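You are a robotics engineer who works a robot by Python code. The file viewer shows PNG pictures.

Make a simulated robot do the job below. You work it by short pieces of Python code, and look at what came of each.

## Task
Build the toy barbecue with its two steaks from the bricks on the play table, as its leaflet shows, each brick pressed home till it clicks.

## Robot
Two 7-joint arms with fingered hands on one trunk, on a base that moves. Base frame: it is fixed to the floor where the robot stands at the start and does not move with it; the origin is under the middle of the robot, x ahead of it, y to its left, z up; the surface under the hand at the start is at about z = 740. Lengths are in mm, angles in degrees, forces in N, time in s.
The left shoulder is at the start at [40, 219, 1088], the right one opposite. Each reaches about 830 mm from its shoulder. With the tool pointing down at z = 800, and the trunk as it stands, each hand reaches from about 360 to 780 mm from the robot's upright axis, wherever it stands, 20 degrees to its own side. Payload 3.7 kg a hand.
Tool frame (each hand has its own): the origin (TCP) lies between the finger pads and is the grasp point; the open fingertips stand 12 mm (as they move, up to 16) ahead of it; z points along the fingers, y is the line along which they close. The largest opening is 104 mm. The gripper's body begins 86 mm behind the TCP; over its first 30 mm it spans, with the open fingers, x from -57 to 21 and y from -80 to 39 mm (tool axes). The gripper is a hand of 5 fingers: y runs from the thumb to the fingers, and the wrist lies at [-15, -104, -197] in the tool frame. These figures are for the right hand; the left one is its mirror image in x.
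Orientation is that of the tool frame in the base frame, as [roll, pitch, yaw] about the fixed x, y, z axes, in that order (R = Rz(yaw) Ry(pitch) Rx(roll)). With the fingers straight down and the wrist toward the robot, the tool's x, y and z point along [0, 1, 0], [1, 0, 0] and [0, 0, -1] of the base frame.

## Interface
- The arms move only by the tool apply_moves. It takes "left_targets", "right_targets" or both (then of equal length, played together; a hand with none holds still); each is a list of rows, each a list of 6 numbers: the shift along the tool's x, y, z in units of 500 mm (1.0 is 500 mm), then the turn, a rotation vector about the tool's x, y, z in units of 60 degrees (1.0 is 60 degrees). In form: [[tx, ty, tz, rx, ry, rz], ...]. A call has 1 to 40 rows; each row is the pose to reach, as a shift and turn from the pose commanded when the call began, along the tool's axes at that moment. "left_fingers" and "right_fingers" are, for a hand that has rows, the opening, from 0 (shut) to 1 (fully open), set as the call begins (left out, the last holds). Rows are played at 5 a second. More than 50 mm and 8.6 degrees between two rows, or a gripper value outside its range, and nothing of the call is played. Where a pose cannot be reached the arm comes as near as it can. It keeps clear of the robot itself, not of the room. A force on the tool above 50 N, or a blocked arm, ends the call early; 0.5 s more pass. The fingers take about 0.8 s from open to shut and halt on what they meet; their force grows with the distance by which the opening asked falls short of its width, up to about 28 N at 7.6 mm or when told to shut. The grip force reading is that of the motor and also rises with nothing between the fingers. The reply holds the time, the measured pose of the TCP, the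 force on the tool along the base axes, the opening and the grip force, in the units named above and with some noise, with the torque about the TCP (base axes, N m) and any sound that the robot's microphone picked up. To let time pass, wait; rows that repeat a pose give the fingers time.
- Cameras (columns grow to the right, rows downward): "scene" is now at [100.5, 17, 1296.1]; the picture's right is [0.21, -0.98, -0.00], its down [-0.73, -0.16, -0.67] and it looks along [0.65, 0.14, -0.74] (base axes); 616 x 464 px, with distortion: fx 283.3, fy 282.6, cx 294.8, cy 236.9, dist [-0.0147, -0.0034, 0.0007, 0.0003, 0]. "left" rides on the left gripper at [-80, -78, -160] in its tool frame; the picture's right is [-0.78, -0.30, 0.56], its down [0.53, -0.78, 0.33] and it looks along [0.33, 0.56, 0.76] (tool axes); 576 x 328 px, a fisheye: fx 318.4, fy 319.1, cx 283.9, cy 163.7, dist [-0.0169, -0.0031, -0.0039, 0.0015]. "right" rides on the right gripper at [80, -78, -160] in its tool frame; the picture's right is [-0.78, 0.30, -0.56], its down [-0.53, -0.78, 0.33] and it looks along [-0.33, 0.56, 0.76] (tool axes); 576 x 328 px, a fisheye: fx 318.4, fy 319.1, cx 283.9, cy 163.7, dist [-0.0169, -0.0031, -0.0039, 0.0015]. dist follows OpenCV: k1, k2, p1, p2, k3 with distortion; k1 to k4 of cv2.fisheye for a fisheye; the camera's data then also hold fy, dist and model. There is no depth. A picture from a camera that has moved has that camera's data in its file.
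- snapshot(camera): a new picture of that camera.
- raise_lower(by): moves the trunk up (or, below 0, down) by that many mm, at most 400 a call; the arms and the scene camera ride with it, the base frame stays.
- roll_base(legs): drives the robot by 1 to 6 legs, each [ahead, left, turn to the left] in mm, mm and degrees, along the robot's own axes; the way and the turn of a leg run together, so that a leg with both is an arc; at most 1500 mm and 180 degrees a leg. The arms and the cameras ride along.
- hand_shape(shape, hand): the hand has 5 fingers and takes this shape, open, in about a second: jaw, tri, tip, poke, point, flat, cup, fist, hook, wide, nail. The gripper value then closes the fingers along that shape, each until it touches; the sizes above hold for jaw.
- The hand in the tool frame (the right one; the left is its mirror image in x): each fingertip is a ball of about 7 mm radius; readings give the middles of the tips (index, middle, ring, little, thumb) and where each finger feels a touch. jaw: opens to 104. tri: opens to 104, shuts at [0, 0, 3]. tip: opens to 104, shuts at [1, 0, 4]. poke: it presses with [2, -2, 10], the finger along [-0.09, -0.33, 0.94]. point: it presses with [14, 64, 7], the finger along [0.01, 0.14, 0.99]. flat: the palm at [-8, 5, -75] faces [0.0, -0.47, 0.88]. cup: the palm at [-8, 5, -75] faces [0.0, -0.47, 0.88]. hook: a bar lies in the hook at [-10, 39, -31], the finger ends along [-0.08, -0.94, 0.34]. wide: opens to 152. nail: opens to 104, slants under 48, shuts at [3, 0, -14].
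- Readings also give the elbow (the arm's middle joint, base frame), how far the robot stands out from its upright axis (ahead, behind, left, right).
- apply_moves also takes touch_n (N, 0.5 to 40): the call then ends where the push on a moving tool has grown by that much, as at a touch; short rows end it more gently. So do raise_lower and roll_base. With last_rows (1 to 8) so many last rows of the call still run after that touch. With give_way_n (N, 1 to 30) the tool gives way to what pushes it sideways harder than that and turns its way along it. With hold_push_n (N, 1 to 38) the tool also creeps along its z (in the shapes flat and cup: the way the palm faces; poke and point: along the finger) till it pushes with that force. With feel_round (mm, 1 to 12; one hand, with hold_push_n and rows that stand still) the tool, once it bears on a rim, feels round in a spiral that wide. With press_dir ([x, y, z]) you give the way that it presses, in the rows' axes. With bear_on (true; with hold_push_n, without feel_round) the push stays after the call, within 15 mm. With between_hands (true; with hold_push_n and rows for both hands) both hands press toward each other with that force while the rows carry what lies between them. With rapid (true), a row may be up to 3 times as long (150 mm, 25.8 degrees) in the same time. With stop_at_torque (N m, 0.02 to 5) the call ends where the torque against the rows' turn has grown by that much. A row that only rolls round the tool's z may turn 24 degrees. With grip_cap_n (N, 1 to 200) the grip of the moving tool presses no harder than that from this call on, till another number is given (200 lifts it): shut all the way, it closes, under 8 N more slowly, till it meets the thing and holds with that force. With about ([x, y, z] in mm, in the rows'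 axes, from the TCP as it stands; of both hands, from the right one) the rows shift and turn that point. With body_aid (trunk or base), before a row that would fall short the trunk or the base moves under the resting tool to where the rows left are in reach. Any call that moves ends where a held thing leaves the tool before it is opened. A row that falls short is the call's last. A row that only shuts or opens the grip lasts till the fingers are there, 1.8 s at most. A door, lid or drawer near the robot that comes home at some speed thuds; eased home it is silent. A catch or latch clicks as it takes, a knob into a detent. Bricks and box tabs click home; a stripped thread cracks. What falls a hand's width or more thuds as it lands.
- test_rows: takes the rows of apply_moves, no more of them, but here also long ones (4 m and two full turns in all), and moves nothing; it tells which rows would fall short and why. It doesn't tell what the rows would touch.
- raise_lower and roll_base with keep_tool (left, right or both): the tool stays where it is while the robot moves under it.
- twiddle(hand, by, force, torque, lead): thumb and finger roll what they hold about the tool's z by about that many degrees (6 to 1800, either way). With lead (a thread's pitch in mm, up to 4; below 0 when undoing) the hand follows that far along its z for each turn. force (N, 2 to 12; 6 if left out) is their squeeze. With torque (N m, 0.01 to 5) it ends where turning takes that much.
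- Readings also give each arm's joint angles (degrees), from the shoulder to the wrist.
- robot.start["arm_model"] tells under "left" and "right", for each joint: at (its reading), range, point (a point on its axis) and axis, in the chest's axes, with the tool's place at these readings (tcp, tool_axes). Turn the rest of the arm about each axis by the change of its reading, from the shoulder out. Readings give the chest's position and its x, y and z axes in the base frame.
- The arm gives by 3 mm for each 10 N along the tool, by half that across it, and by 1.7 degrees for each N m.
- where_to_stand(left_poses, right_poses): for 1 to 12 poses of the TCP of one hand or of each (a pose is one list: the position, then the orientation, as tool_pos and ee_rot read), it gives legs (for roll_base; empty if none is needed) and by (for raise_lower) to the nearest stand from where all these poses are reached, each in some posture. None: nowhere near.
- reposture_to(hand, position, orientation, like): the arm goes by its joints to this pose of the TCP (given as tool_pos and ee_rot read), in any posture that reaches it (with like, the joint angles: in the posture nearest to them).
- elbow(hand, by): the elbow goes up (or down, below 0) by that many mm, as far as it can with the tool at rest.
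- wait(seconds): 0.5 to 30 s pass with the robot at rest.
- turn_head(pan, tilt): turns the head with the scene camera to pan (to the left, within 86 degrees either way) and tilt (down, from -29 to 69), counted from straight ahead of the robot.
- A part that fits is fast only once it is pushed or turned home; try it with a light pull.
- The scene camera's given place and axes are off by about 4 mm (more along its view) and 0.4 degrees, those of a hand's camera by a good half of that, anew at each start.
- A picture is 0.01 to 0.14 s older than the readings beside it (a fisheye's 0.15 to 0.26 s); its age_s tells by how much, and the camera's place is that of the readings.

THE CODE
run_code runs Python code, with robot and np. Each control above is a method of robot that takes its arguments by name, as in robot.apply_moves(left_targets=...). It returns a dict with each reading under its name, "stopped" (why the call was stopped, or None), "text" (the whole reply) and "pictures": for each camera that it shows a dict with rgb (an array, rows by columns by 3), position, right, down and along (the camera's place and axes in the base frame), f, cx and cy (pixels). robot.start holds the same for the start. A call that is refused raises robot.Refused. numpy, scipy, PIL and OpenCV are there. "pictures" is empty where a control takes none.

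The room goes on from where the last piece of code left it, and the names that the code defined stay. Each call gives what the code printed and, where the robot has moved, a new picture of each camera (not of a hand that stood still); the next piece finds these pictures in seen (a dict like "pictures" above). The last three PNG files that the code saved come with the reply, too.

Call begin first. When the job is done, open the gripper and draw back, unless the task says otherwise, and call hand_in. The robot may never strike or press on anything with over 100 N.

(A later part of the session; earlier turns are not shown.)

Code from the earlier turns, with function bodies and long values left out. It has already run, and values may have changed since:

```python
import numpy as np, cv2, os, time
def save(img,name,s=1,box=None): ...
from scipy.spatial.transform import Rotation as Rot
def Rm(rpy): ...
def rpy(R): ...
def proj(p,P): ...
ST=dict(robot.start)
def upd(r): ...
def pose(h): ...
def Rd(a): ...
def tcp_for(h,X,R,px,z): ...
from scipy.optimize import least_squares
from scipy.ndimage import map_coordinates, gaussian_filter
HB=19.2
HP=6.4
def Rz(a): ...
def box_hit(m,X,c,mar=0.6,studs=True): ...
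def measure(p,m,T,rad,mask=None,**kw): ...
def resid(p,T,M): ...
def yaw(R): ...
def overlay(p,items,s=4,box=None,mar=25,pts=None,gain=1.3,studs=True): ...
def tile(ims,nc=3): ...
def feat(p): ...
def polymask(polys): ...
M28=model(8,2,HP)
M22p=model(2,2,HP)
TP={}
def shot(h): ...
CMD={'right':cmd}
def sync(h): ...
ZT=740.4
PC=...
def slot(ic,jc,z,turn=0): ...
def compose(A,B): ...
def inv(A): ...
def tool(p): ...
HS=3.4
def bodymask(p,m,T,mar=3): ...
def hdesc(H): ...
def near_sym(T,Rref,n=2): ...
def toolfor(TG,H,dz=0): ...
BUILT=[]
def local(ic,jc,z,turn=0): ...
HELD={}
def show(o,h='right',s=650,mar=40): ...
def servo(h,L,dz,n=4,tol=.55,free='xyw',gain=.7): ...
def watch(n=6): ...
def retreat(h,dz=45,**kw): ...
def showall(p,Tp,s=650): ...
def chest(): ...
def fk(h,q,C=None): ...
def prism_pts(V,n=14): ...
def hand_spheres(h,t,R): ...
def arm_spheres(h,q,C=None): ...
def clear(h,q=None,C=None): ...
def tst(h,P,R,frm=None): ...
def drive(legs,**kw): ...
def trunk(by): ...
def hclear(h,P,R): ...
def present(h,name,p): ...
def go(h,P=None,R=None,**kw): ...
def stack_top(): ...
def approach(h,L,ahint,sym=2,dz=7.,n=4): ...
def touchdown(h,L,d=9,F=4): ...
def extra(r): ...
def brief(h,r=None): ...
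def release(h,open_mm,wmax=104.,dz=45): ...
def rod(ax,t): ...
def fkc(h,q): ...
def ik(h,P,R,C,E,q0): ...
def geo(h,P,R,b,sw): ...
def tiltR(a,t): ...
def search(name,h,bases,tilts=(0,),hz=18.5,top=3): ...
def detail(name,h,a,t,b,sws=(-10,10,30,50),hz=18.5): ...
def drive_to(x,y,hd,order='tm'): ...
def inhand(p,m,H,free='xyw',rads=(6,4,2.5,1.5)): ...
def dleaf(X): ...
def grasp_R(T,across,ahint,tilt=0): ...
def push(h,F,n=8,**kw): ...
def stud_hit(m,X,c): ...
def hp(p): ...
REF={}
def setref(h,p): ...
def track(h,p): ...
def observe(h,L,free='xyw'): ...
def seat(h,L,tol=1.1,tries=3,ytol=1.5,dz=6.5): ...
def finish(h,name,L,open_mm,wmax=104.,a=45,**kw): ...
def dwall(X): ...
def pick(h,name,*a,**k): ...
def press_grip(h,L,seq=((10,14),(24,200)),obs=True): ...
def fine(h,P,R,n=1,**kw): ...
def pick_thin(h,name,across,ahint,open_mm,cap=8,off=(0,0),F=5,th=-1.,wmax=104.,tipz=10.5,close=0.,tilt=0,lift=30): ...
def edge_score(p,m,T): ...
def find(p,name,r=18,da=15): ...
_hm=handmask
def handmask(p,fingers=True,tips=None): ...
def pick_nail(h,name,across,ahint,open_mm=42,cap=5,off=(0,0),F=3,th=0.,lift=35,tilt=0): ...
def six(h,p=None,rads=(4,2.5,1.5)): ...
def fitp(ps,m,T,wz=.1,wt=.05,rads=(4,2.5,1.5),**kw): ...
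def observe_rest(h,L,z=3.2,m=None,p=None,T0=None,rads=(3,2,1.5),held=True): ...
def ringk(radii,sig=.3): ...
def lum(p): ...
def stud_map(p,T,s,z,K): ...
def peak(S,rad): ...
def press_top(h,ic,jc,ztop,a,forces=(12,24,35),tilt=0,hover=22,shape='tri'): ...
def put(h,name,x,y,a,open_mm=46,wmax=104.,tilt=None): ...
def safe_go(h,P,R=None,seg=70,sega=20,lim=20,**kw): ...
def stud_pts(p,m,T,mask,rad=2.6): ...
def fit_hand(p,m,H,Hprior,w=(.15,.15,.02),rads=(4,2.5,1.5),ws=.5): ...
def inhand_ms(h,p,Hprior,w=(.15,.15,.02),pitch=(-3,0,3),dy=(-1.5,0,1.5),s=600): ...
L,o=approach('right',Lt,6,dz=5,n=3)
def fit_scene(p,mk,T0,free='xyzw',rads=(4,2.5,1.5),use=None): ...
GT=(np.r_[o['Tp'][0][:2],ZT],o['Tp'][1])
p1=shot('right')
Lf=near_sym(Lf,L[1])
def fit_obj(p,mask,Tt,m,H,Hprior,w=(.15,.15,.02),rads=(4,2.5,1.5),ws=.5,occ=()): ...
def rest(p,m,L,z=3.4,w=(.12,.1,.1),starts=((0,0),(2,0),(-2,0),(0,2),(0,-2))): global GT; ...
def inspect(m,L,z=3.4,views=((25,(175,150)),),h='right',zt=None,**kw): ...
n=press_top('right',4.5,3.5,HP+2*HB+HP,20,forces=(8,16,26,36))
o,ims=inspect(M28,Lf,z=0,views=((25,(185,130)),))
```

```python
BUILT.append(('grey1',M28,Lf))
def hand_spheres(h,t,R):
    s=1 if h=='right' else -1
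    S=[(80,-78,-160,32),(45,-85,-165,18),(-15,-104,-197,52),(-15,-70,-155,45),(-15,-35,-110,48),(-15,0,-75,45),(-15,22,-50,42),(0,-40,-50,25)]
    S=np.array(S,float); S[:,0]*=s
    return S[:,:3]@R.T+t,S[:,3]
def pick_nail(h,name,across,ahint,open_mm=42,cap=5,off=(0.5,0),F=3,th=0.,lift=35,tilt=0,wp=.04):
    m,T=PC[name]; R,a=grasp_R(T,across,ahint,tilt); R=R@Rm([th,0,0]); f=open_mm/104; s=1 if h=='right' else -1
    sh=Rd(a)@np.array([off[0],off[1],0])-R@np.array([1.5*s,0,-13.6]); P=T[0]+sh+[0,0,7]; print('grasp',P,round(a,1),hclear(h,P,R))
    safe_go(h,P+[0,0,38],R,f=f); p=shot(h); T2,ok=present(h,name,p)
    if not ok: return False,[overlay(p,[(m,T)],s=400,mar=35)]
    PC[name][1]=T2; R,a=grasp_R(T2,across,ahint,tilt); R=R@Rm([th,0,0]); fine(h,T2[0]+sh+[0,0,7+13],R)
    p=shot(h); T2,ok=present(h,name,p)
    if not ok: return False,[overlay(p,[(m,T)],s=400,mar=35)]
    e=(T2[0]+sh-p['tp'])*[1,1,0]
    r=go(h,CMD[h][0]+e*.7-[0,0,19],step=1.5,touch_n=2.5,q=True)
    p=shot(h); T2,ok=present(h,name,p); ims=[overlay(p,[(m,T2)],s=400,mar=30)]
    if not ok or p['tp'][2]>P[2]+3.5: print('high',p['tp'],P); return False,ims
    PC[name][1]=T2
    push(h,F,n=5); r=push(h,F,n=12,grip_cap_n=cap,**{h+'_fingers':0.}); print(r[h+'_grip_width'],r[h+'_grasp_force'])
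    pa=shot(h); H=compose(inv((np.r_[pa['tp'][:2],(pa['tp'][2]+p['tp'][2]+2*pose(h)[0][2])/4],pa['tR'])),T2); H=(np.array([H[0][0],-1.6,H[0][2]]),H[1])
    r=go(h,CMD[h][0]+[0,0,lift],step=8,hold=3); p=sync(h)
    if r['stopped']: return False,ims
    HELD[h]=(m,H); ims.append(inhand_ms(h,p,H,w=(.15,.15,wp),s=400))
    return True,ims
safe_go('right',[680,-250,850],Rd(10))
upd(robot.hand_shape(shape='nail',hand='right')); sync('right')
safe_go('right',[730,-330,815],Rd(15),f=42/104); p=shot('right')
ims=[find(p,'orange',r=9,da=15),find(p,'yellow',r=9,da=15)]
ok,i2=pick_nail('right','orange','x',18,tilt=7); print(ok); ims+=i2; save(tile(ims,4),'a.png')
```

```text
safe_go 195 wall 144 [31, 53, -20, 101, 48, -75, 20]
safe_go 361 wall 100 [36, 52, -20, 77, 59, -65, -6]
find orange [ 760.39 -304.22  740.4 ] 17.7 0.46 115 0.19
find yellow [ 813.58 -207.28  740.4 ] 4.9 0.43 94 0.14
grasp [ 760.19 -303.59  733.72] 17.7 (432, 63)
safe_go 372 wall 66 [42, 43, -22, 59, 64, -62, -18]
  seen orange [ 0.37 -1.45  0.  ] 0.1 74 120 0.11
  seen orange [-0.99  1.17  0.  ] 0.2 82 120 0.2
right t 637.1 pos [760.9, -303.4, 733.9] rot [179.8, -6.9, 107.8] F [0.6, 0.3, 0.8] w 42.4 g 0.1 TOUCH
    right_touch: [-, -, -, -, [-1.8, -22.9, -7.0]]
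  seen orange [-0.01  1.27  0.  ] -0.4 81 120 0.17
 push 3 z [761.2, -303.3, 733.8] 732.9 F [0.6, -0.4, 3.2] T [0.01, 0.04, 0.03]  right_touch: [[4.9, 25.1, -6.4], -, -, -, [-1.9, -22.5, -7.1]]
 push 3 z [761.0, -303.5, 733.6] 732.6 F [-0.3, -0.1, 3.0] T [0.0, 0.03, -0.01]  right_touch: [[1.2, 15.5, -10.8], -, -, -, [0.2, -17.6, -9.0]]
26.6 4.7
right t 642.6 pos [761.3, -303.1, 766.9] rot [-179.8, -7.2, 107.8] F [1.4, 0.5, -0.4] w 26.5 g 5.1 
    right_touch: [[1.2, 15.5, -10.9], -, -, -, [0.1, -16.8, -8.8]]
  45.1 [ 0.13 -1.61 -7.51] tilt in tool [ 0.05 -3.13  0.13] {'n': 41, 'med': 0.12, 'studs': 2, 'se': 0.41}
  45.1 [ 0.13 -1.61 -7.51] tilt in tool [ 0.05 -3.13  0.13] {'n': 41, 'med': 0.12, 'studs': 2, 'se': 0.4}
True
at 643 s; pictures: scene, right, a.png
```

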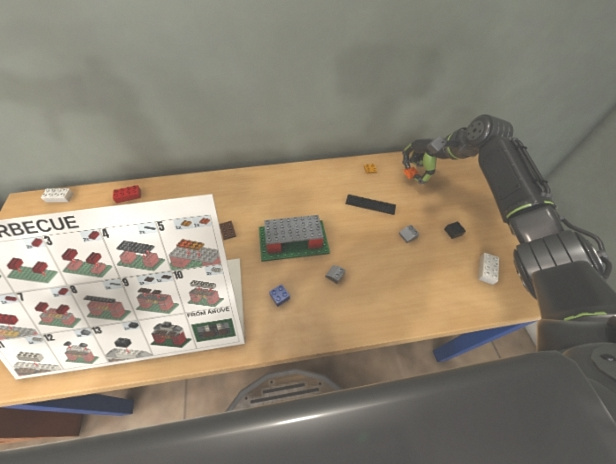

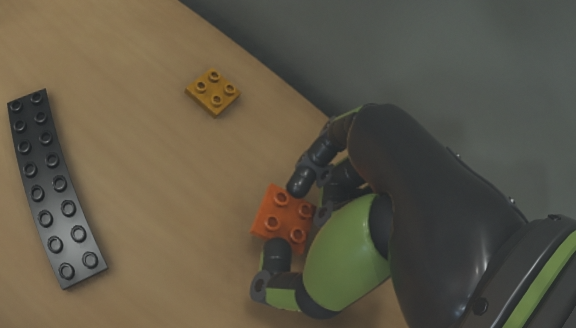

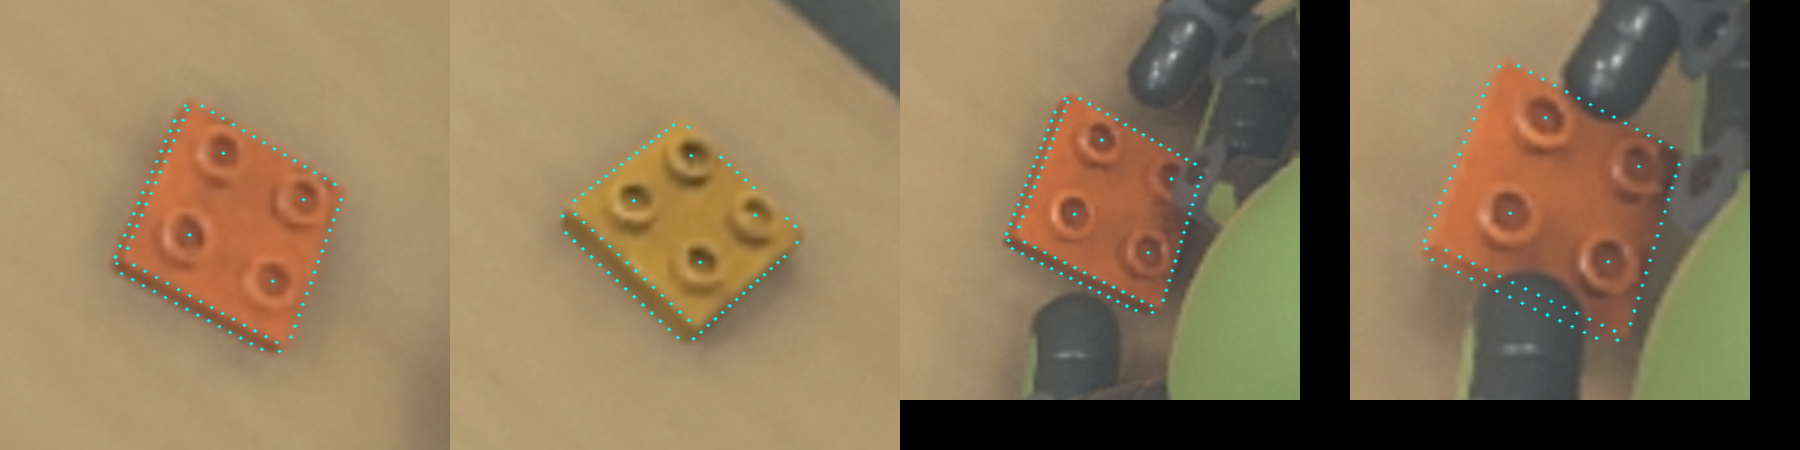

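```python
def handmask(p,fingers=True,tips=None):
    h=p['hand']
    if ST[h+'_shape']!='nail': return _hm(p,fingers,tips)
    t=proj(p,np.array(ST[h+'_fingertips'],float)[[4,0]]@p['tR'].T+p['tp'])
    if h=='left': t[:,0]=567.8-t[:,0]
    M=np.zeros((328,600),np.uint8); I=lambda a:tuple(np.round(a).astype(int).tolist())
    cv2.fillPoly(M,[np.array([(345,130),(356,103),(375,98),(402,104),(470,160),(600,210),(600,328),(385,328),(380,285),(330,320),(300,312),(299,262),(308,234),(309,212),(318,195),(322,165),(340,150)],np.int32)],1)
    cv2.line(M,I(t[0]+[0,1]),I(t[0]+[-2,28]),1,35); cv2.line(M,I(t[0]+[-10,36]),(315,296),1,42)
    cv2.line(M,I(t[1]),I(t[1]+[18,-30]),1,26); cv2.line(M,I(t[1]+[18,-30]),(345,118),1,32)
    m=M>0
    if h=='left': m=np.concatenate([m[:,568::-1],np.ones((328,7),bool)*m[:,:1]],1)
    return m[:,:576]
def setref(h,p):
    m,H=HELD[h]; g=np.array([(x,y) for x in np.arange(-5.5,5.6,.5) for y in np.arange(-5.5,5.6,.5) if x*x+y*y<30])
    X=np.vstack([np.c_[s+g,np.full(len(g),m['h']+HS*.6)] for s in m['st']]); T=compose(tool(p),H); uv=proj(p,X@T[1].T+T[0])
    mk=handmask(p,False); ij=uv.round().astype(int)
    ok=(ij[:,1]<326)&(ij[:,1]>1); ok[ok]&=~mk[ij[ok,1],ij[ok,0]]
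    v=map_coordinates(hp(p),[uv[ok,1],uv[ok,0]],order=1); REF[h]=(X[ok],(v-v.mean())/v.std(),H)
def refit(h,wp=.04,**kw):
    p=shot(h); return inhand_ms(h,p,HELD[h][1],w=(.15,.15,wp),pitch=(0,),dy=(0,),s=400)
go('right',f=0,grip_cap_n=7,hold=2,q=True)
safe_go('right',[660,-170,840],tiltR(8,8))
p=shot('right'); im=p['rgb'].copy(); mk=handmask(p); im[mk]=im[mk]//2+np.array([0,0,80],np.uint8); ims=[cv2.resize(im[120:,220:400],None,fx=2.2,fy=2.2),refit('right')]
Z5=HP+2*HB+HP
L,o=approach('right',local(3.5,1.5,Z5),6,sym=4,dz=7,n=3)
ok,o=seat('right',L); ims.append(show(o,s=500)); print(ok,clear('right')); save(tile(ims),'a.png')
```

```text
safe_go 252 wall 152 [30, 46, -21, 107, 44, -78, 32]
  45.4 [-0.2  -1.94 -7.79] tilt in tool [-0.1  -2.   -1.26] {'n': 43, 'med': 0.19, 'studs': 2, 'se': 0.24}
target [555.59  36.18 784.02] [-179.92  -12.15   95.45] (37, 232)
  err [-0.11 -0.3  16.78] yaw -1.2 | ncc 0.85 edge [ 0.36 -0.25] -0.5 | plate [572.48  20.45 741.12] -83.66 (371, 13) (0.27, [0.3, -1.4])
  err [0.35 0.51 6.12] yaw -0.3 | ncc 0.84 edge [ 0.43 -0.23] -0.3 | plate [570.86  20.37 741.23] -83.67 (363, 17) (0.24, [-0.1, 0.2])
  err [-0.32  0.68  6.18] yaw 1.0 | ncc 0.80 edge [ 0.57 -0.22] -0.1 | plate [571.07  19.92 741.21] -83.5 (358, 17) (0.22, [-0.0, 0.2])
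  err [-0.51  0.26  6.91] yaw 0.5 | ncc 0.82 edge [ 0.45 -0.24] -0.4 | plate [571.1   20.25 740.75] -83.88 (360, 17) (0.32, [-0.1, -0.2])
right t 655.3 pos [554.8, 35.6, 788.1] rot [-179.9, -12.1, 95.8] F [-0.2, -0.4, 2.0] w 25.2 g 7.2 TOUCH
    right_touch: [[0.1, 15.1, -9.4], -, -, -, [-1.1, -16.1, -8.1]]
  err [-0.21 -0.23  4.78] yaw -0.1 | ncc 0.81 edge [ 0.37 -0.21] -0.3 | plate [572.66  19.17 741.5 ] -83.9 (352, 16) (0.24, [-0.1, -0.1])
True (36, 18, 234)
at 655 s; pictures: scene, right, a.png
```

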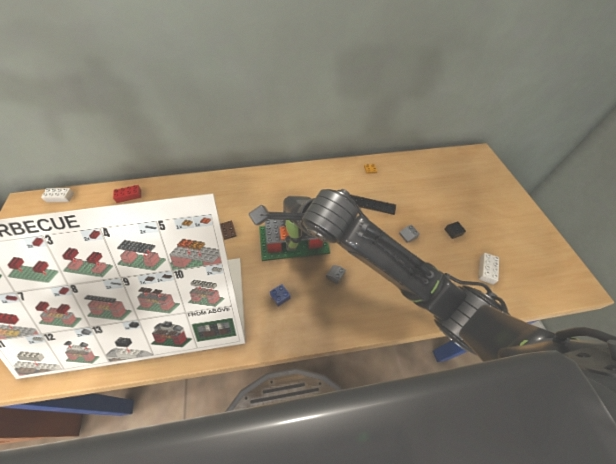

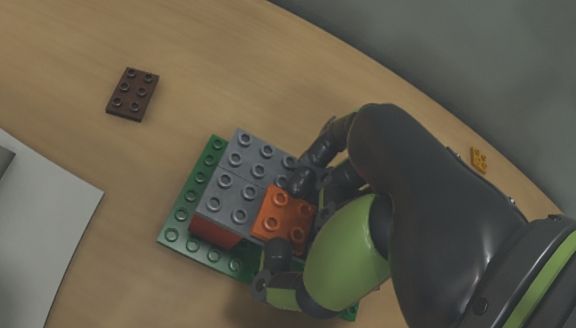

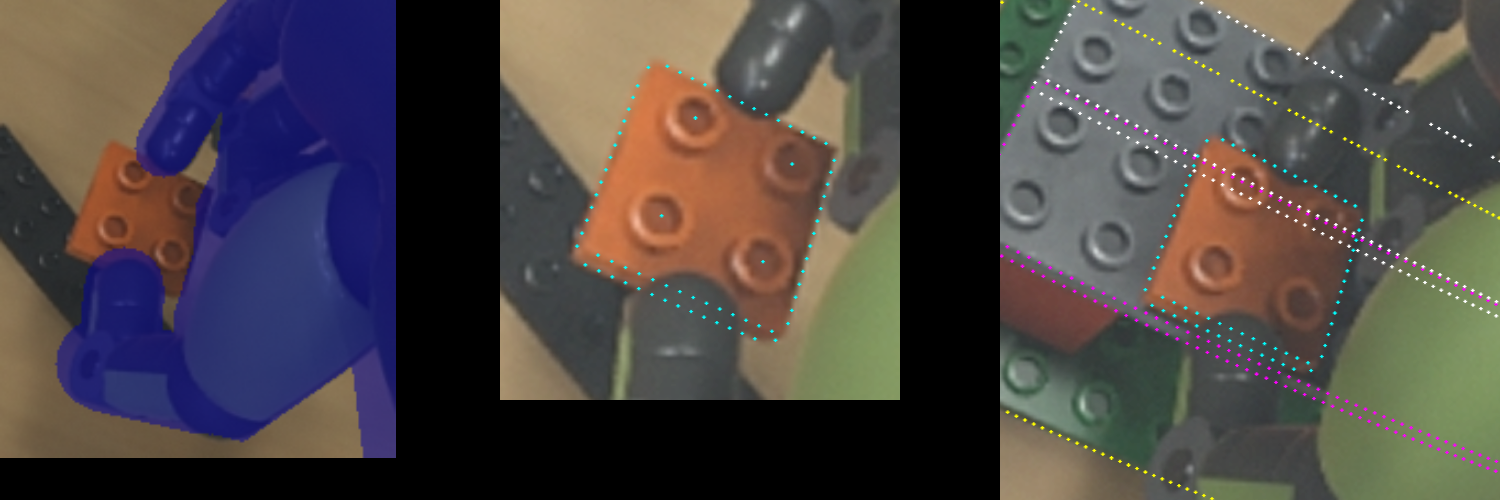

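```python
def let_go_nail(h,L,F=3,open_mm=36):
    push(h,F,n=6); o=observe(h,L); push(h,1.5,n=4); go(h,f=open_mm/104,hold=5,q=True); retreat(h,25,q=True); return o
let_go_nail('right',L)
o,ims=inspect(M22p,L,views=((25,(205,150)),)); save(tile(ims),'a.png')
```

```text
push 3 z [554.6, 35.8, 788.0] 789.8 F [0.3, -1.0, 3.2] T [-0.04, 0.0, 0.0]  right_touch: [[-0.8, 15.1, -9.4], -, -, -, [-1.0, -16.4, -8.3]]
  err [-0.18 -0.13  4.69] yaw 0.2 | ncc 0.77 edge [ 0.28 -0.29] -0.6 | plate [572.6   19.27 741.47] -83.91 (346, 16) (0.26, [-0.1, -0.0])
 push 1.5 z [555.5, 36.6, 789.2] 789.9 F [0.2, 1.2, 2.1] T [-0.01, -0.02, -0.01]  right_touch: [[0.3, 14.9, -8.6], -, -, -, [-0.8, -16.8, -8.0]]
  rest [-0.38 -0.15  3.86] rot [ 0.02  0.11 -0.18] {'n': 94, 'med': 0.09, 'studs': 4, 'se': 0.35} | plate [571.    18.91 741.13] -83.89 (0.13, [-0.2, 0.6])
at 663 s; pictures: scene, right, a.png
```

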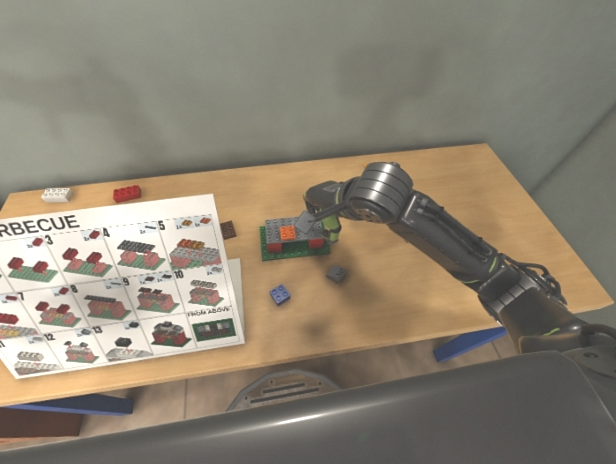

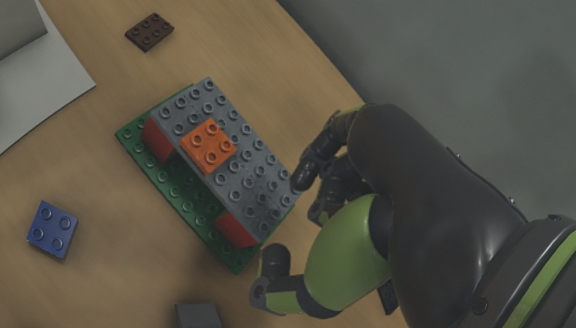

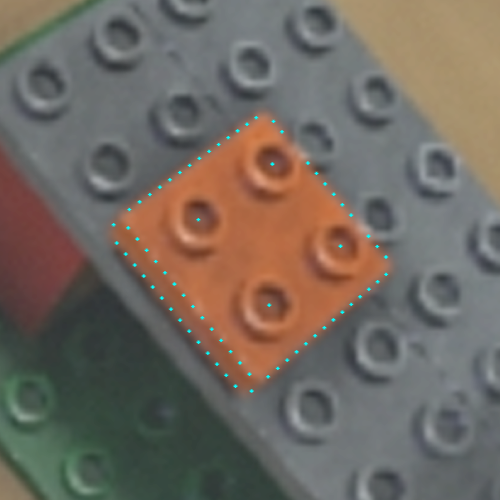

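```python
def press_top(h,ic,jc,ztop,a,forces=(12,24,35),tilt=0,hover=22,shape='tri',xo=0):
    X=slot(ic,jc,ztop)[0]; R=tiltR(a,tilt); P=X-R@np.array([xo,.5,3.])+[0,0,7+HS]
    zs=max(P[2]+hover,stack_top()+30) 
    if CMD[h][0][2]<zs-2: go(h,np.r_[CMD[h][0][:2],zs],q=True)
    if ST[h+'_shape']!=shape: upd(robot.hand_shape(shape=shape,hand=h)); sync(h)
    for k in range(4):
        go(h,f=0,grip_cap_n=200,hold=3,q=True)
        if ST[h+'_grip_width']<3: break
    assert ST[h+'_grip_width']<3
    go(h,np.r_[P[:2],zs],R,hold=2,q=True); fine(h,P+[0,0,12],R)
    r=go(h,CMD[h][0]-[0,0,20],step=2,touch_n=3,q=True); print('  touch at',TP[h][0]-P)
    n=0
    for F in forces:
        r=push(h,F,n=9); n+=r['text'].count('click')
        if n: break
    push(h,3,n=5); retreat(h,25,q=True); return n
n=press_top('right',3.5,1.5,Z5+HP,35,forces=(10,18,28),xo=1.5); print('clicks',n)
go('right',f=.5,q=True)
o,ims=inspect(M22p,L,z=0,views=((25,(205,140)),))
if n:
    BUILT.append(('orange',M22p,L))
    safe_go('right',[730,-200,840],Rd(5))
    upd(robot.hand_shape(shape='nail',hand='right')); sync('right')
    ok,i2=pick_nail('right','yellow','x',5,tilt=4); print(ok); ims+=i2
save(tile(ims),'a.png')
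```

```text
right t 672.1 pos [555.2, 32.0, 814.4] rot [179.9, -0.2, 124.8] F [-0.5, -0.1, 2.8] w 0.0 g 27.8 TOUCH
  touch at [ 0.54 -0.18  2.97]
 push 10 z [554.8, 32.2, 810.2] 809.5 F [0.0, -2.5, 9.4] T [0.0, 0.01, -0.02]  
 push 18 z [553.9, 33.8, 808.6] 808.5 F [-4.7, -3.6, 17.2] T [0.0, 0.04, -0.04]  right_touch: [-, -, -, -, [-0.4, 1.8, 0.8]] | heard: click
 push 3 z [555.1, 33.8, 808.3] 808.5 F [-1.0, -0.2, 1.9] T [0.0, 0.04, -0.03]  
clicks 1
  rest [-3.47 -0.2   0.21] rot [ 0.28  0.08 -0.85] {'n': 83, 'med': 0.28, 'studs': 0, 'se': None} | plate [572.49  12.5  740.59] -81.42 (0.1, [-0.4, 0.2])
safe_go 139 wall 86 [41, 40, -27, 91, 37, -78, 24]
grasp [ 813.58 -207.32  733.73] 4.9 (354, 4)
safe_go 319 wall 4 [50, 30, -29, 56, 39, -60, 9]
  seen yellow [-0.38 -1.01  0.  ] -0.5 84 120 0.17
  seen yellow [ 2.8  -0.86  0.  ] 0.0 106 120 0.14
right t 696.5 pos [812.4, -207.8, 733.4] rot [-179.8, -4.1, 94.7] F [0.0, -0.3, 0.8] w 42.5 g 0.1 TOUCH
    right_touch: [[4.9, 24.9, -5.9], -, -, -, [-3.6, -24.5, -6.6]]
  seen yellow [ 0.87 -0.5   0.  ] 0.0 105 120 0.1
 push 3 z [814.1, -208.0, 733.0] 732.9 F [0.7, -0.1, 1.6] T [0.04, -0.07, -0.03]  right_touch: [[5.4, 24.4, -6.2], -, -, -, -]
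 push 3 z [813.7, -207.9, 732.7] 733.0 F [-0.7, -0.2, 2.3] T [0.01, 0.0, 0.01]  right_touch: [[0.8, 15.2, -11.5], -, -, -, [0.1, -16.4, -9.5]]
26.5 5.0
right t 702.0 pos [812.5, -205.9, 765.0] rot [-179.8, -3.9, 94.5] F [0.1, -0.2, -0.3] w 25.8 g 5.1 
    right_touch: [[1.4, 14.9, -11.2], -, -, -, [0.2, -15.6, -9.0]]
  43.8 [ 0.38 -1.8  -7.75] tilt in tool [ 0.11 -2.79 -1.12] {'n': 44, 'med': 0.15, 'studs': 2, 'se': 0.32}
  43.7 [ 0.38 -1.81 -7.75] tilt in tool [ 0.11 -2.78 -1.12] {'n': 44, 'med': 0.15, 'studs': 2, 'se': 0.32}
True
at 702 s; pictures: scene, right, a.png
```

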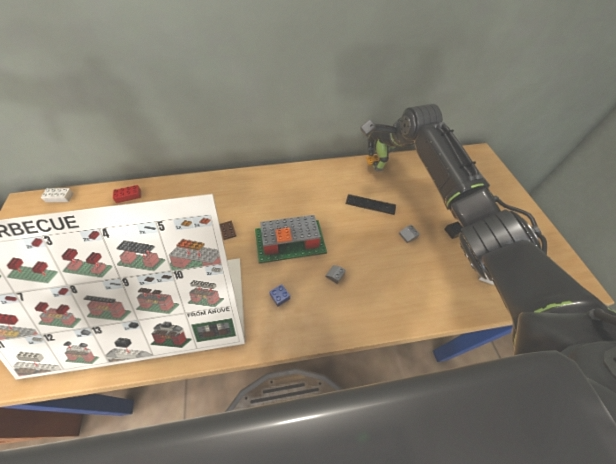

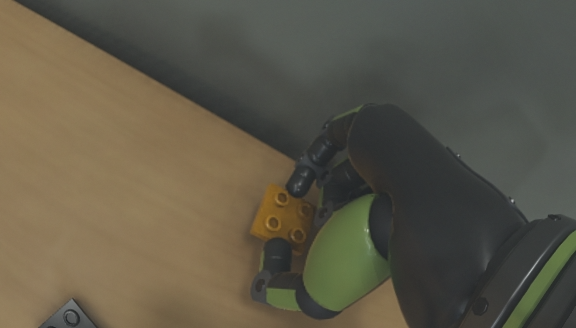

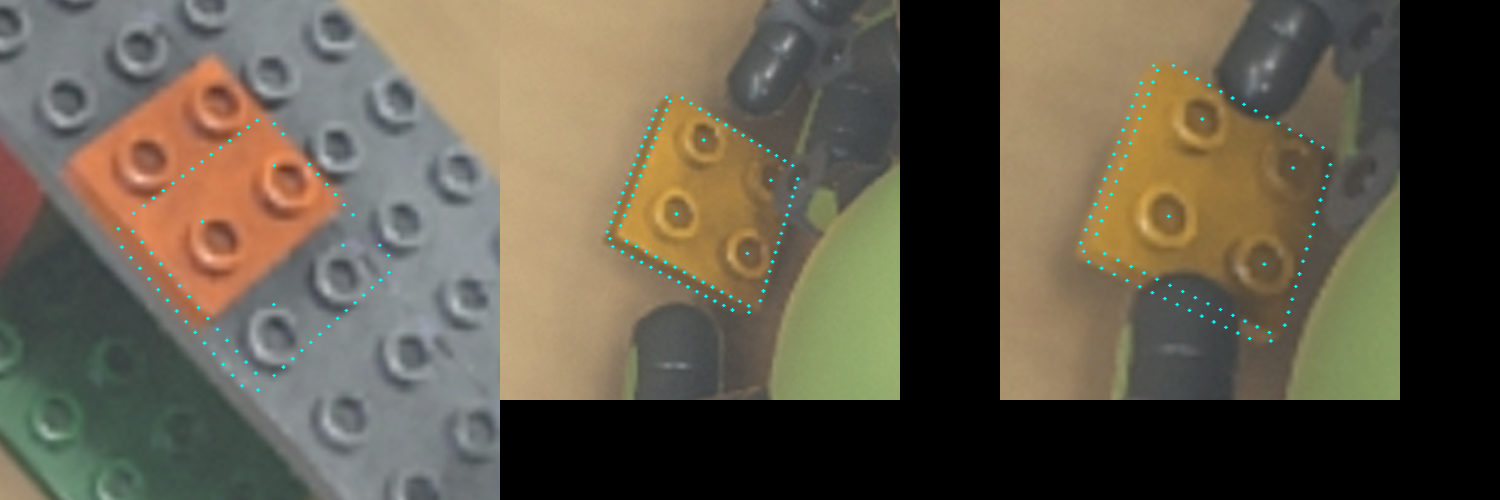

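```python
def coarse(p,mk,T0,r=21,da=8):
    im=p['rgb'].astype(np.float32); G=np.clip((im[...,1]-im[...,0])/(im.mean(2)+15)/.18,-.3,1); G=gaussian_filter(G,.7); G[mk]=np.nan
    a,b=80,48; X=[];w=[]
    for d,wt,z in((-2.5,1,HP),(4.,-1,HP/2)):
        for t in np.arange(-a+3,a-2,5.): X+=[(t,b+d,z),(t,-b-d,z)]; w+=[wt,wt]
        for t in np.arange(-b+3,b-2,3.): X+=[(a+d,t,z),(-a-d,t,z)]; w+=[wt,wt]
    X=np.array(X);w=np.array(w,float); c=T0[1].T@(np.array(p['position'])-T0[0]); vis=np.ones(len(X),bool)
    for n,m,l in BUILT: vis&=~box_hit(m,(X-l[0])@l[1],l[1].T@(c-l[0]))
    X,w=X[vis],w[vis]; best=(-9,None); o=np.arange(-r,r+.1,1.5); D=np.array([(x,y,0) for x in o for y in o])
    for an in np.arange(-da,da+.1,1.5):
        R=Rz(an)@T0[1]; uv=proj(p,((X@R.T+T0[0])[None]+D[:,None]).reshape(-1,3)); v=map_coordinates(G,[uv[:,1],uv[:,0]],order=0,cval=np.nan).reshape(len(D),-1)
        s_=np.nansum((v-.35)*w,1)-.004*np.linalg.norm(D,axis=1)*10; i=s_.argmax()
        if s_[i]>best[0]: best=(s_[i],(T0[0]+D[i],R))
    return best[1]
_fs=fit_scene
def fit_scene(p,mk,T0,wide=True,**kw):
    if wide:
        T1=coarse(p,mk,T0)
        if np.linalg.norm(T1[0]-T0[0])>4 or abs(yaw(T1[1]@T0[1].T))>2: print('   coarse shift',(T1[0]-T0[0])[:2],round(yaw(T1[1]@T0[1].T),1)); T0=T1
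    return _fs(p,mk,T0,**kw)
p=o['p']; Tp,inf=fit_scene(p,p.get('mask',polymask([[(260,140),(576,60),(576,328),(235,328),(235,260),(262,235)]])),GT); print(Tp[0],yaw(Tp[1]),inf); GT=(np.r_[Tp[0][:2],ZT],Tp[1])
ims=[showall(p,Tp,600)]
go('right',f=0,grip_cap_n=7,hold=2,q=True)
safe_go('right',[680,-130,850],tiltR(8,7)); ims.append(refit('right'))
save(tile(ims),'a.png')
```

```text
coarse shift [-3. 15.] -0.5
[570.18  28.05 740.5 ] -81.43884599721098 {'n': (663, 26), 'med': (0.13, [-0.1, 0.5])}
safe_go 222 wall 127 [36, 38, -24, 103, 38, -83, 31]
  46.1 [ 0.48 -1.83 -7.82] tilt in tool [-0.39 -2.91  1.96] {'n': 46, 'med': 0.23, 'studs': 2, 'se': 0.14}
at 706 s; pictures: scene, right, a.png
```

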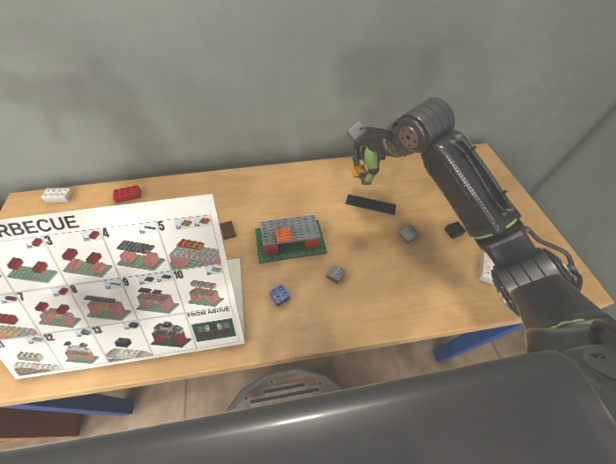

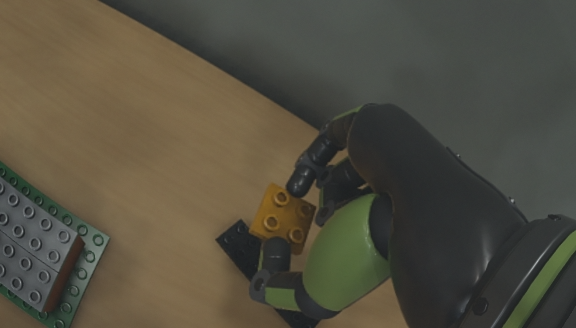

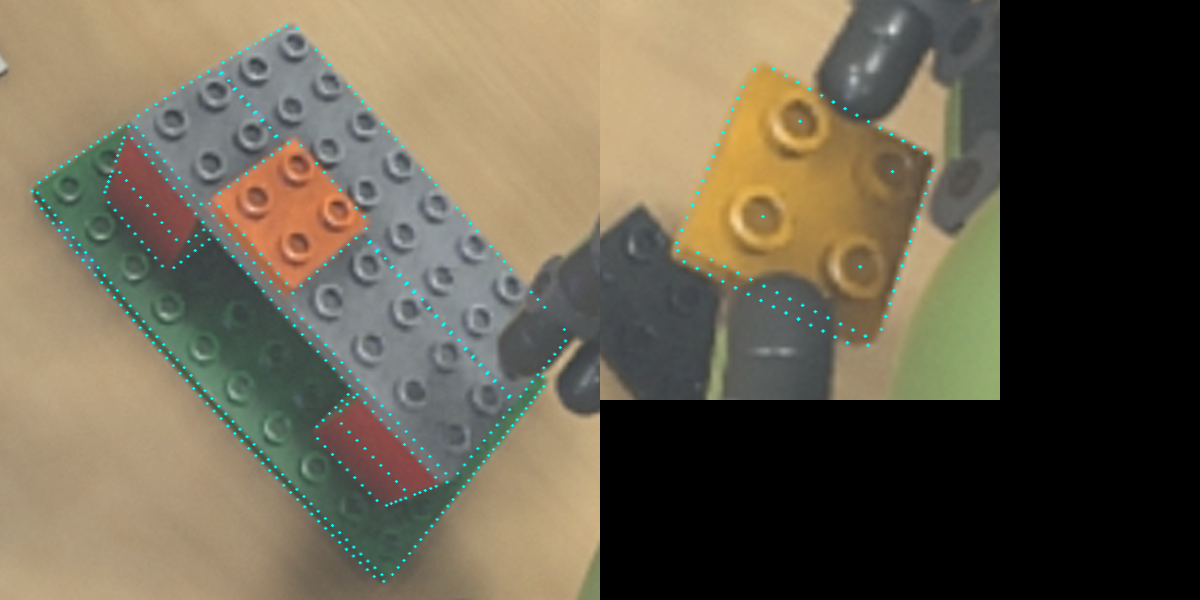

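```python
def shifted(L,di=0,dj=0): return (L[0]+[di,dj,0],L[1])
def observe(h,L,free='xyw'):
    global GT
    m,H=HELD[h]; p=shot(h); H,cc=track(h,p); HELD[h]=(m,H)
    Tb=compose(tool(p),H); mk=handmask(p)|bodymask(p,m,Tb)
    Tp,inf2=fit_scene(p,mk,GT); GT=(np.r_[Tp[0][:2],ZT],Tp[1])
    TG=compose(Tp,L); d=Tb[0]-TG[0]; rv=Rot.from_matrix(Tb[1]@TG[1].T).as_rotvec(degrees=True)
    print('  err',Tp[1].T@d,'yaw %.1f'%rv[2],'ncc %.2f'%cc,'| plate',Tp[0].round(1),round(yaw(Tp[1]),1),inf2['n'],inf2['med'][0])
    return dict(p=p,Tb=Tb,Tp=Tp,d=d,rv=rv,TG=TG)
L1,o=approach('right',shifted(local(5.5,1.5,Z5),1.3),8,sym=4,dz=9,n=3); L=shifted(L1,-1.3)
refit('right')
o=servo('right',L1,5.5,n=1); o=servo('right',shifted(L,.2),5.2,n=2)
o=touchdown('right',L,d=6,F=2.5); save(show(o,s=600),'a.png')
```

```text
target [558.58   9.69 783.8 ] [-179.89   -9.67   99.72] (61, 230)
  err [ 2.39  0.3  18.08] yaw 3.6 ncc 0.87 | plate [569.9  27.7 740.7] -81.5 (519, 24) 0.21
  err [-0.28  0.35 10.14] yaw -1.8 ncc 0.85 | plate [570.6  27.7 741.1] -81.5 (495, 23) 0.21
  err [-0.02 -0.09  9.19] yaw -0.5 ncc 0.83 | plate [568.4  27.4 741.3] -81.4 (499, 18) 0.22
  46.0 [-0.53 -1.81 -7.89] tilt in tool [-0.11 -4.13  0.92] {'n': 46, 'med': 0.28, 'studs': 3, 'se': 0.37}
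  err [ 1.   -0.02  9.02] yaw -1.4 ncc 1.00 | plate [568.3  27.4 741.4] -81.4 (501, 23) 0.2
  err [-0.2   0.    5.29] yaw 0.2 ncc 0.99 | plate [569.6  29.1 740.9] -81.4 (471, 20) 0.19
  err [ 0.91 -0.01  5.29] yaw 0.2 ncc 0.99 | plate [569.6  29.1 740.9] -81.3 (461, 22) 0.2
  err [0.43 0.05 5.39] yaw 0.1 ncc 0.98 | plate [570.2  27.9 741.2] -81.3 (469, 21) 0.23
right t 713.9 pos [558.1, 10.8, 788.2] rot [179.9, -10.1, 99.3] F [-1.1, 1.4, 0.7] w 26.7 g 7.0 TOUCH
    right_touch: [[-0.4, 14.7, -9.9], -, -, -, [-0.5, -16.1, -8.8]]
  err [ 0.9  -0.1   3.81] yaw -1.3 ncc 0.96 | plate [570.7  28.1 741.2] -81.1 (460, 19) 0.21
at 714 s; pictures: scene, right, a.png
```

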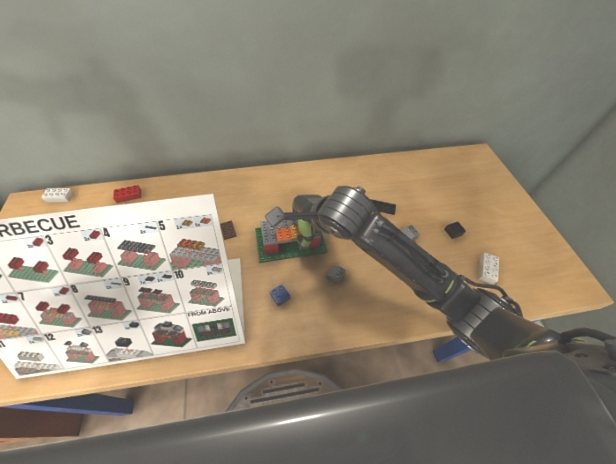

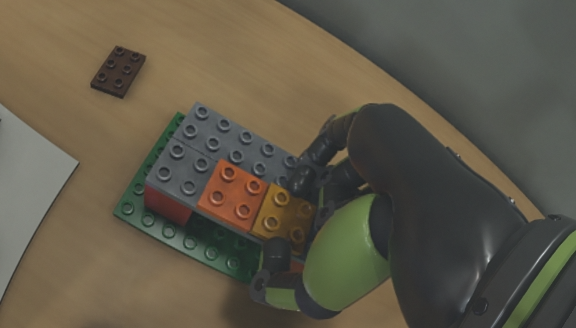

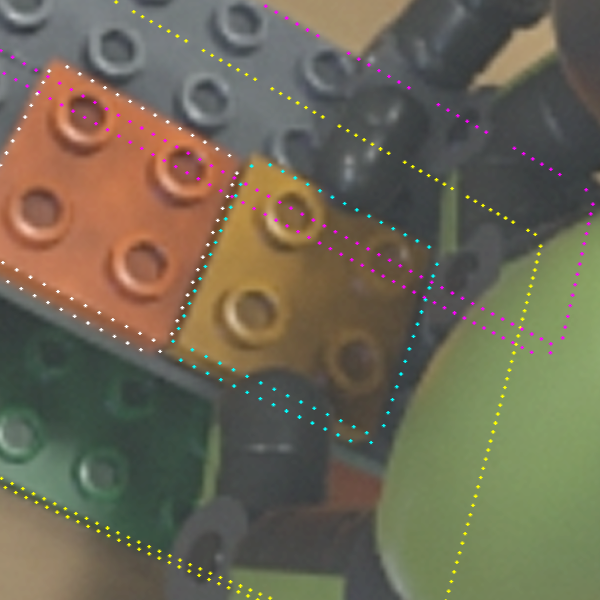

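```python
go('right',CMD['right'][0]+GT[1]@np.array([-.9,0,0]),Rz(1)@CMD['right'][1],hold=2,q=True); o=observe('right',L)
let_go_nail('right',L)
o,ims=inspect(M22p,L,views=((25,(205,150)),)); save(tile(ims),'a.png')
```

```text
err [ 0.93 -0.05  3.67] yaw -1.2 ncc 0.94 | plate [570.9  30.  741.2] -80.9 (464, 20) 0.2
 push 3 z [557.6, 12.7, 787.8] 788.3 F [1.6, 0.3, 3.4] T [-0.01, -0.04, -0.02]  right_touch: [[0.0, 15.4, -9.9], -, -, -, [0.0, -16.3, -9.3]]
  err [0.99 0.03 3.51] yaw -1.2 ncc 0.94 | plate [570.9  30.1 741.2] -80.8 (464, 22) 0.19
 push 1.5 z [557.4, 12.9, 787.9] 788.3 F [-0.3, 0.1, 1.7] T [-0.03, -0.02, -0.05]  right_touch: [[0.1, 15.2, -10.4], -, -, -, [0.0, -15.6, -9.9]]
  rest [-0.24  0.    3.69] rot [ 0.77 -0.04 -0.02] {'n': 97, 'med': 0.15, 'studs': 4, 'se': 0.21} | plate [569.33  29.29 740.78] -80.84 (0.11, [-0.1, 0.5])
at 722 s; pictures: scene, right, a.png
```

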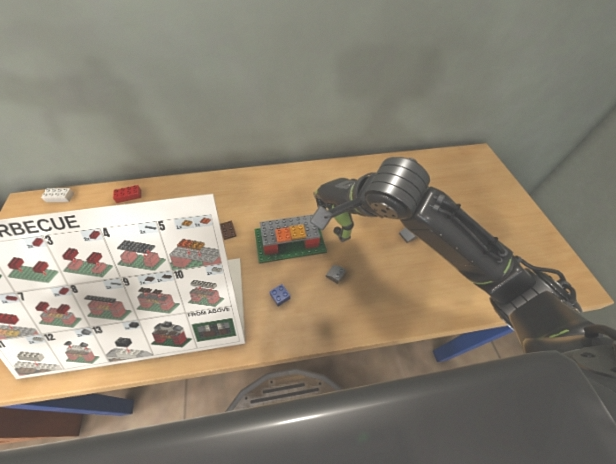

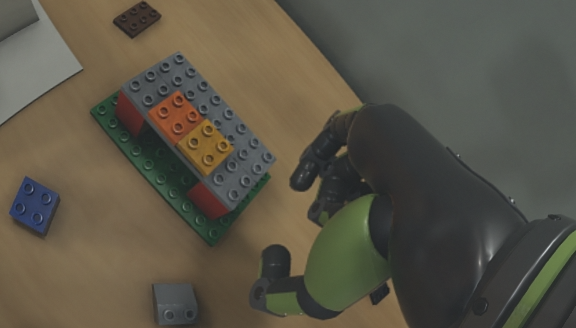

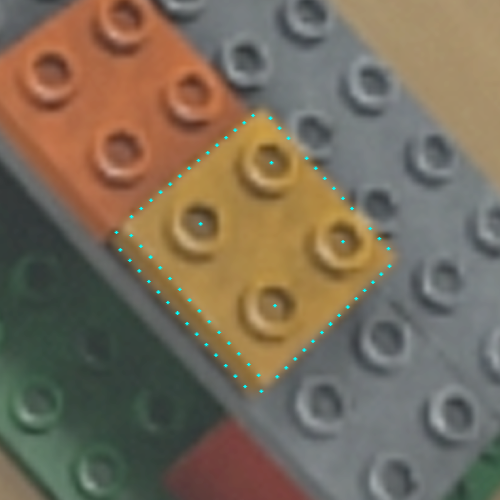

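```python
n=press_top('right',5.5,1.5,Z5+HP,70,forces=(10,18,28),xo=1.5); print('clicks',n,CMD['right'][0],ST['right_tool_pos'])
p=shot('right'); print(fit_scene(p,handmask(p),GT)[0][0],GT[0])
go('right',CMD['right'][0]+[0,0,15],q=True); go('right',f=.5,q=True)
o,ims=inspect(M22p,L,z=0,views=((25,(195,140)),))
if n: BUILT.append(('yellow',M22p,L))
ims.append(showall(o['p'],o['Tp'],500)); save(tile(ims),'a.png')
```

```text
right t 735.2 pos [558.7, 10.5, 811.2] rot [-179.8, 0.0, 160.0] F [-0.9, 1.0, 1.0] w 0.0 g 28.1 TOUCH
  touch at [ 0.47  1.36 -0.37]
 push 10 z [558.7, 9.7, 808.4] 808.9 F [-0.6, -2.4, 10.5] T [0.01, 0.01, 0.0]  
 push 18 z [557.9, 10.2, 806.9] 807.1 F [0.0, -4.6, 17.3] T [0.12, 0.01, 0.02]  heard: click
 push 3 z [558.1, 9.9, 807.3] 808.7 F [0.6, -1.9, 3.5] T [-0.01, -0.01, -0.01]  
clicks 1 [558.58  10.91 831.05] [558.2, 10.8, 831.7]
   coarse shift [4.5 3. ] -0.5
[573.83  32.02 740.41] [569.33  29.29 740.4 ]
  rest [-0.32  0.25 -0.02] rot [ 0.42 -0.05 -0.06] {'n': 94, 'med': 0.2, 'studs': 4, 'se': 0.48} | plate [571.21  32.53 740.73] -80.89 (0.14, [-0.1, 0.5])
at 747 s; pictures: scene, right, a.png
```

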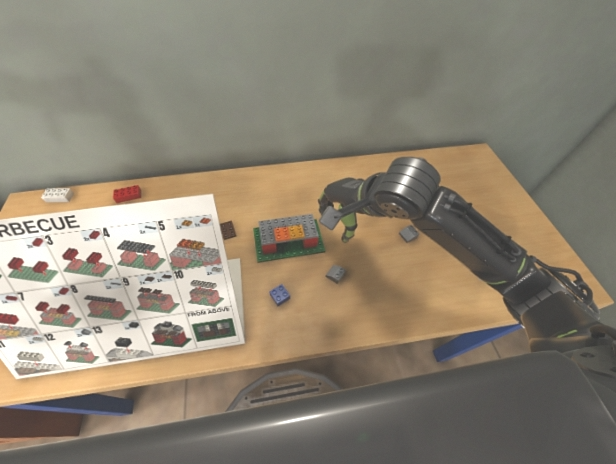

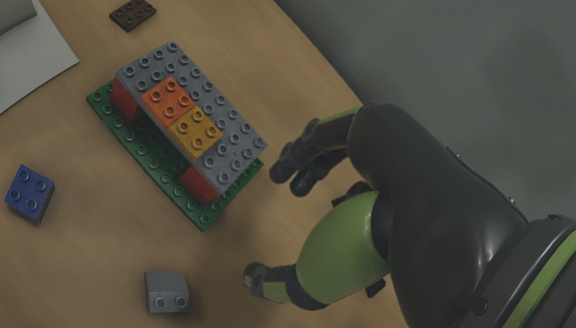

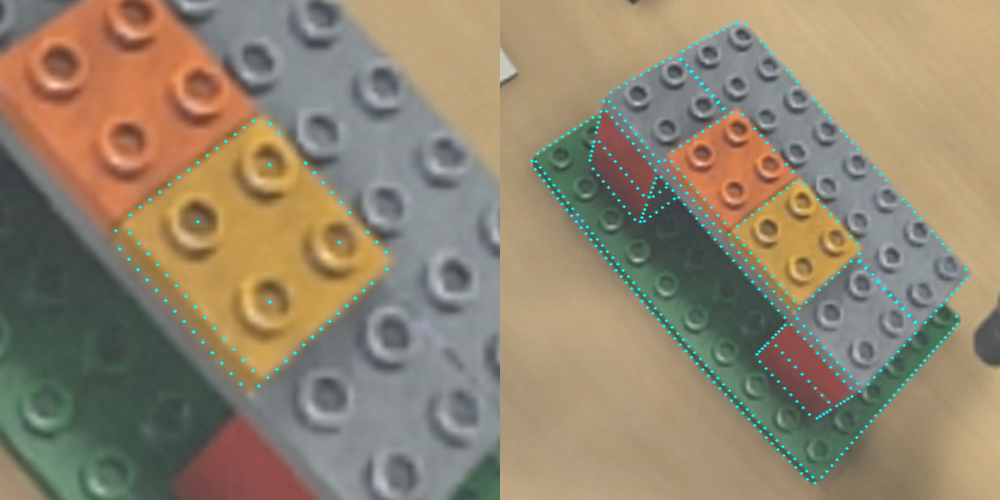

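```python
safe_go('right',[600,-190,920],Rd(30))
trunk(40)
drive_to(147,175,50,order='mt'); upd(robot.turn_head(pan=-20,tilt=52))
print(CMD['right'][0],rpy(CMD['right'][1]),clear('right'))
T=PC['R2'][1]; tst('right',T[0]+[0,0,17],tiltR(105,-10))
safe_go('right',[700,360,850],tiltR(85,-10),f=.8)
p=shot('right'); ims=[find(p,'R2',r=6,da=5),find(p,'Br2',r=6,da=10),find(p,'W2',r=9,da=10)]; save(tile(ims),'a.png')
```

```text
safe_go 184 wall 211 [33, 58, -16, 119, 64, -84, 14]
chest [108.0, 31.6, 1151.0] None
drive clearance leaflet [246  73] wall [448  82]
base [143.7, 174.3, 51.7] t 754.6 None 
[653.38 352.   961.84] [-180.      0.19  163.53] (66, 4, 99)
every row is in reach
safe_go 64 wall 64 [23, 56, -22, 107, 56, -66, -9]
find R2 [727.46 463.09 740.4 ] 105.5 0.42 187 0.11
find Br2 [634.29 478.48 740.4 ] 13.4 0.49 104 0.06
find W2 [616.05 580.88 740.4 ] 18.5 0.37 147 0.1
at 758 s; pictures: scene, right, left, a.png
```

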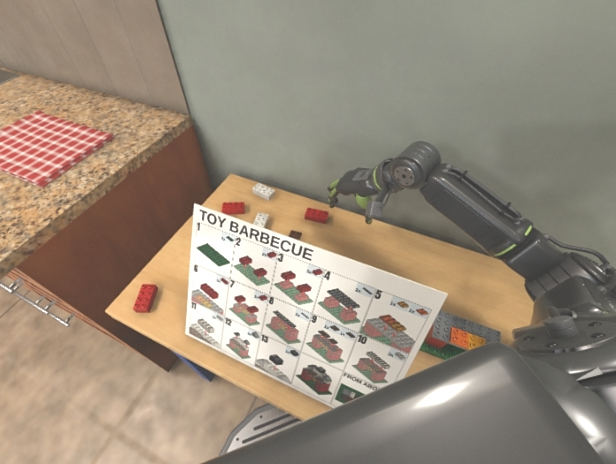

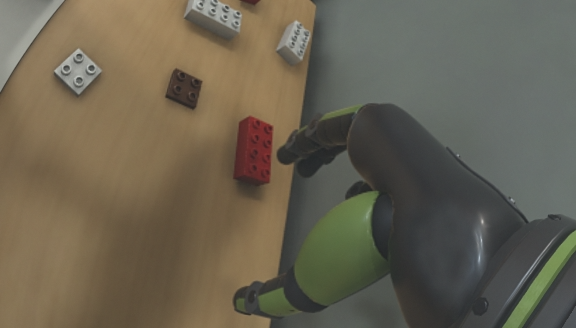

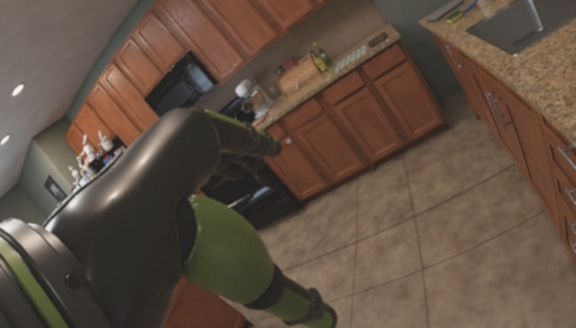

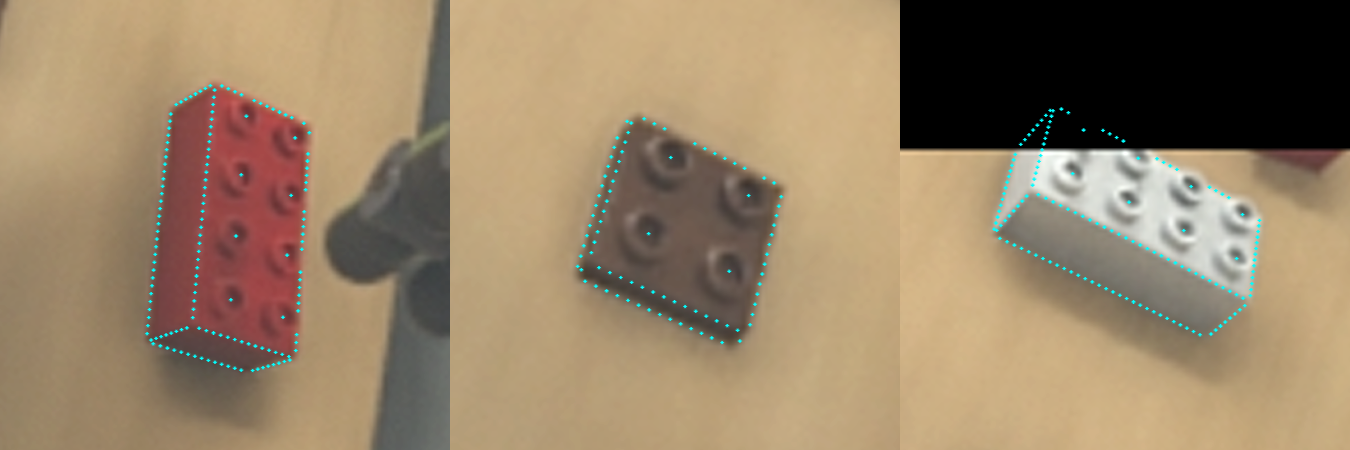

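```python
ok,ims=pick('right','R2','x',105,17.8,80,dolook=False,tilt=-9,lift=45); print(ok,clear('right')); save(tile(ims),'a.png')
if ok:
    safe_go('right',[700,300,860]); safe_go('right',[690,130,870])
```

```text
grasp [726.93 462.95 758.2 ] 105.5 clear (167, 24)
Traceback (most recent call last):
  File "code96", line 2, in <module>
    ok,ims=pick('right','R2','x',105,17.8,80,dolook=False,tilt=-9,lift=45); print(ok,clear('right')); save(tile(ims),'a.png')
           ~~~~^^^^^^^^^^^^^^^^^^^^^^^^^^^^^^^^^^^^^^^^^^^^^^^^^^^^^^^^^^^
  File "code56", line 5, in pick
    ok,ims=_pick(h,name,*a,**k)
           ~~~~~^^^^^^^^^^^^^^^
  File "code51", line 17, in pick
    safe_go(h,P+[0,0,hover],R,f=f); p=shot(h); T2,ok=present(h,name,p)
    ~~~~~~~^^^^^^^^^^^^^^^^^^^^^^^
  File "code77", line 7, in safe_go
    if cl[0]<lim or r['stopped'] or 'out of reach' in r['text']: raise RuntimeError(f'clear {cl} {r["stopped"]} {extra(r)}')
                                                                 ^^^^^^^^^^^^^^^^^^^^^^^^^^^^^^^^^^^^^^^^^^^^^^^^^^^^^^^^^^^
RuntimeError: clear (-4, 5, 26) None
at 760 s; pictures: scene, right
```

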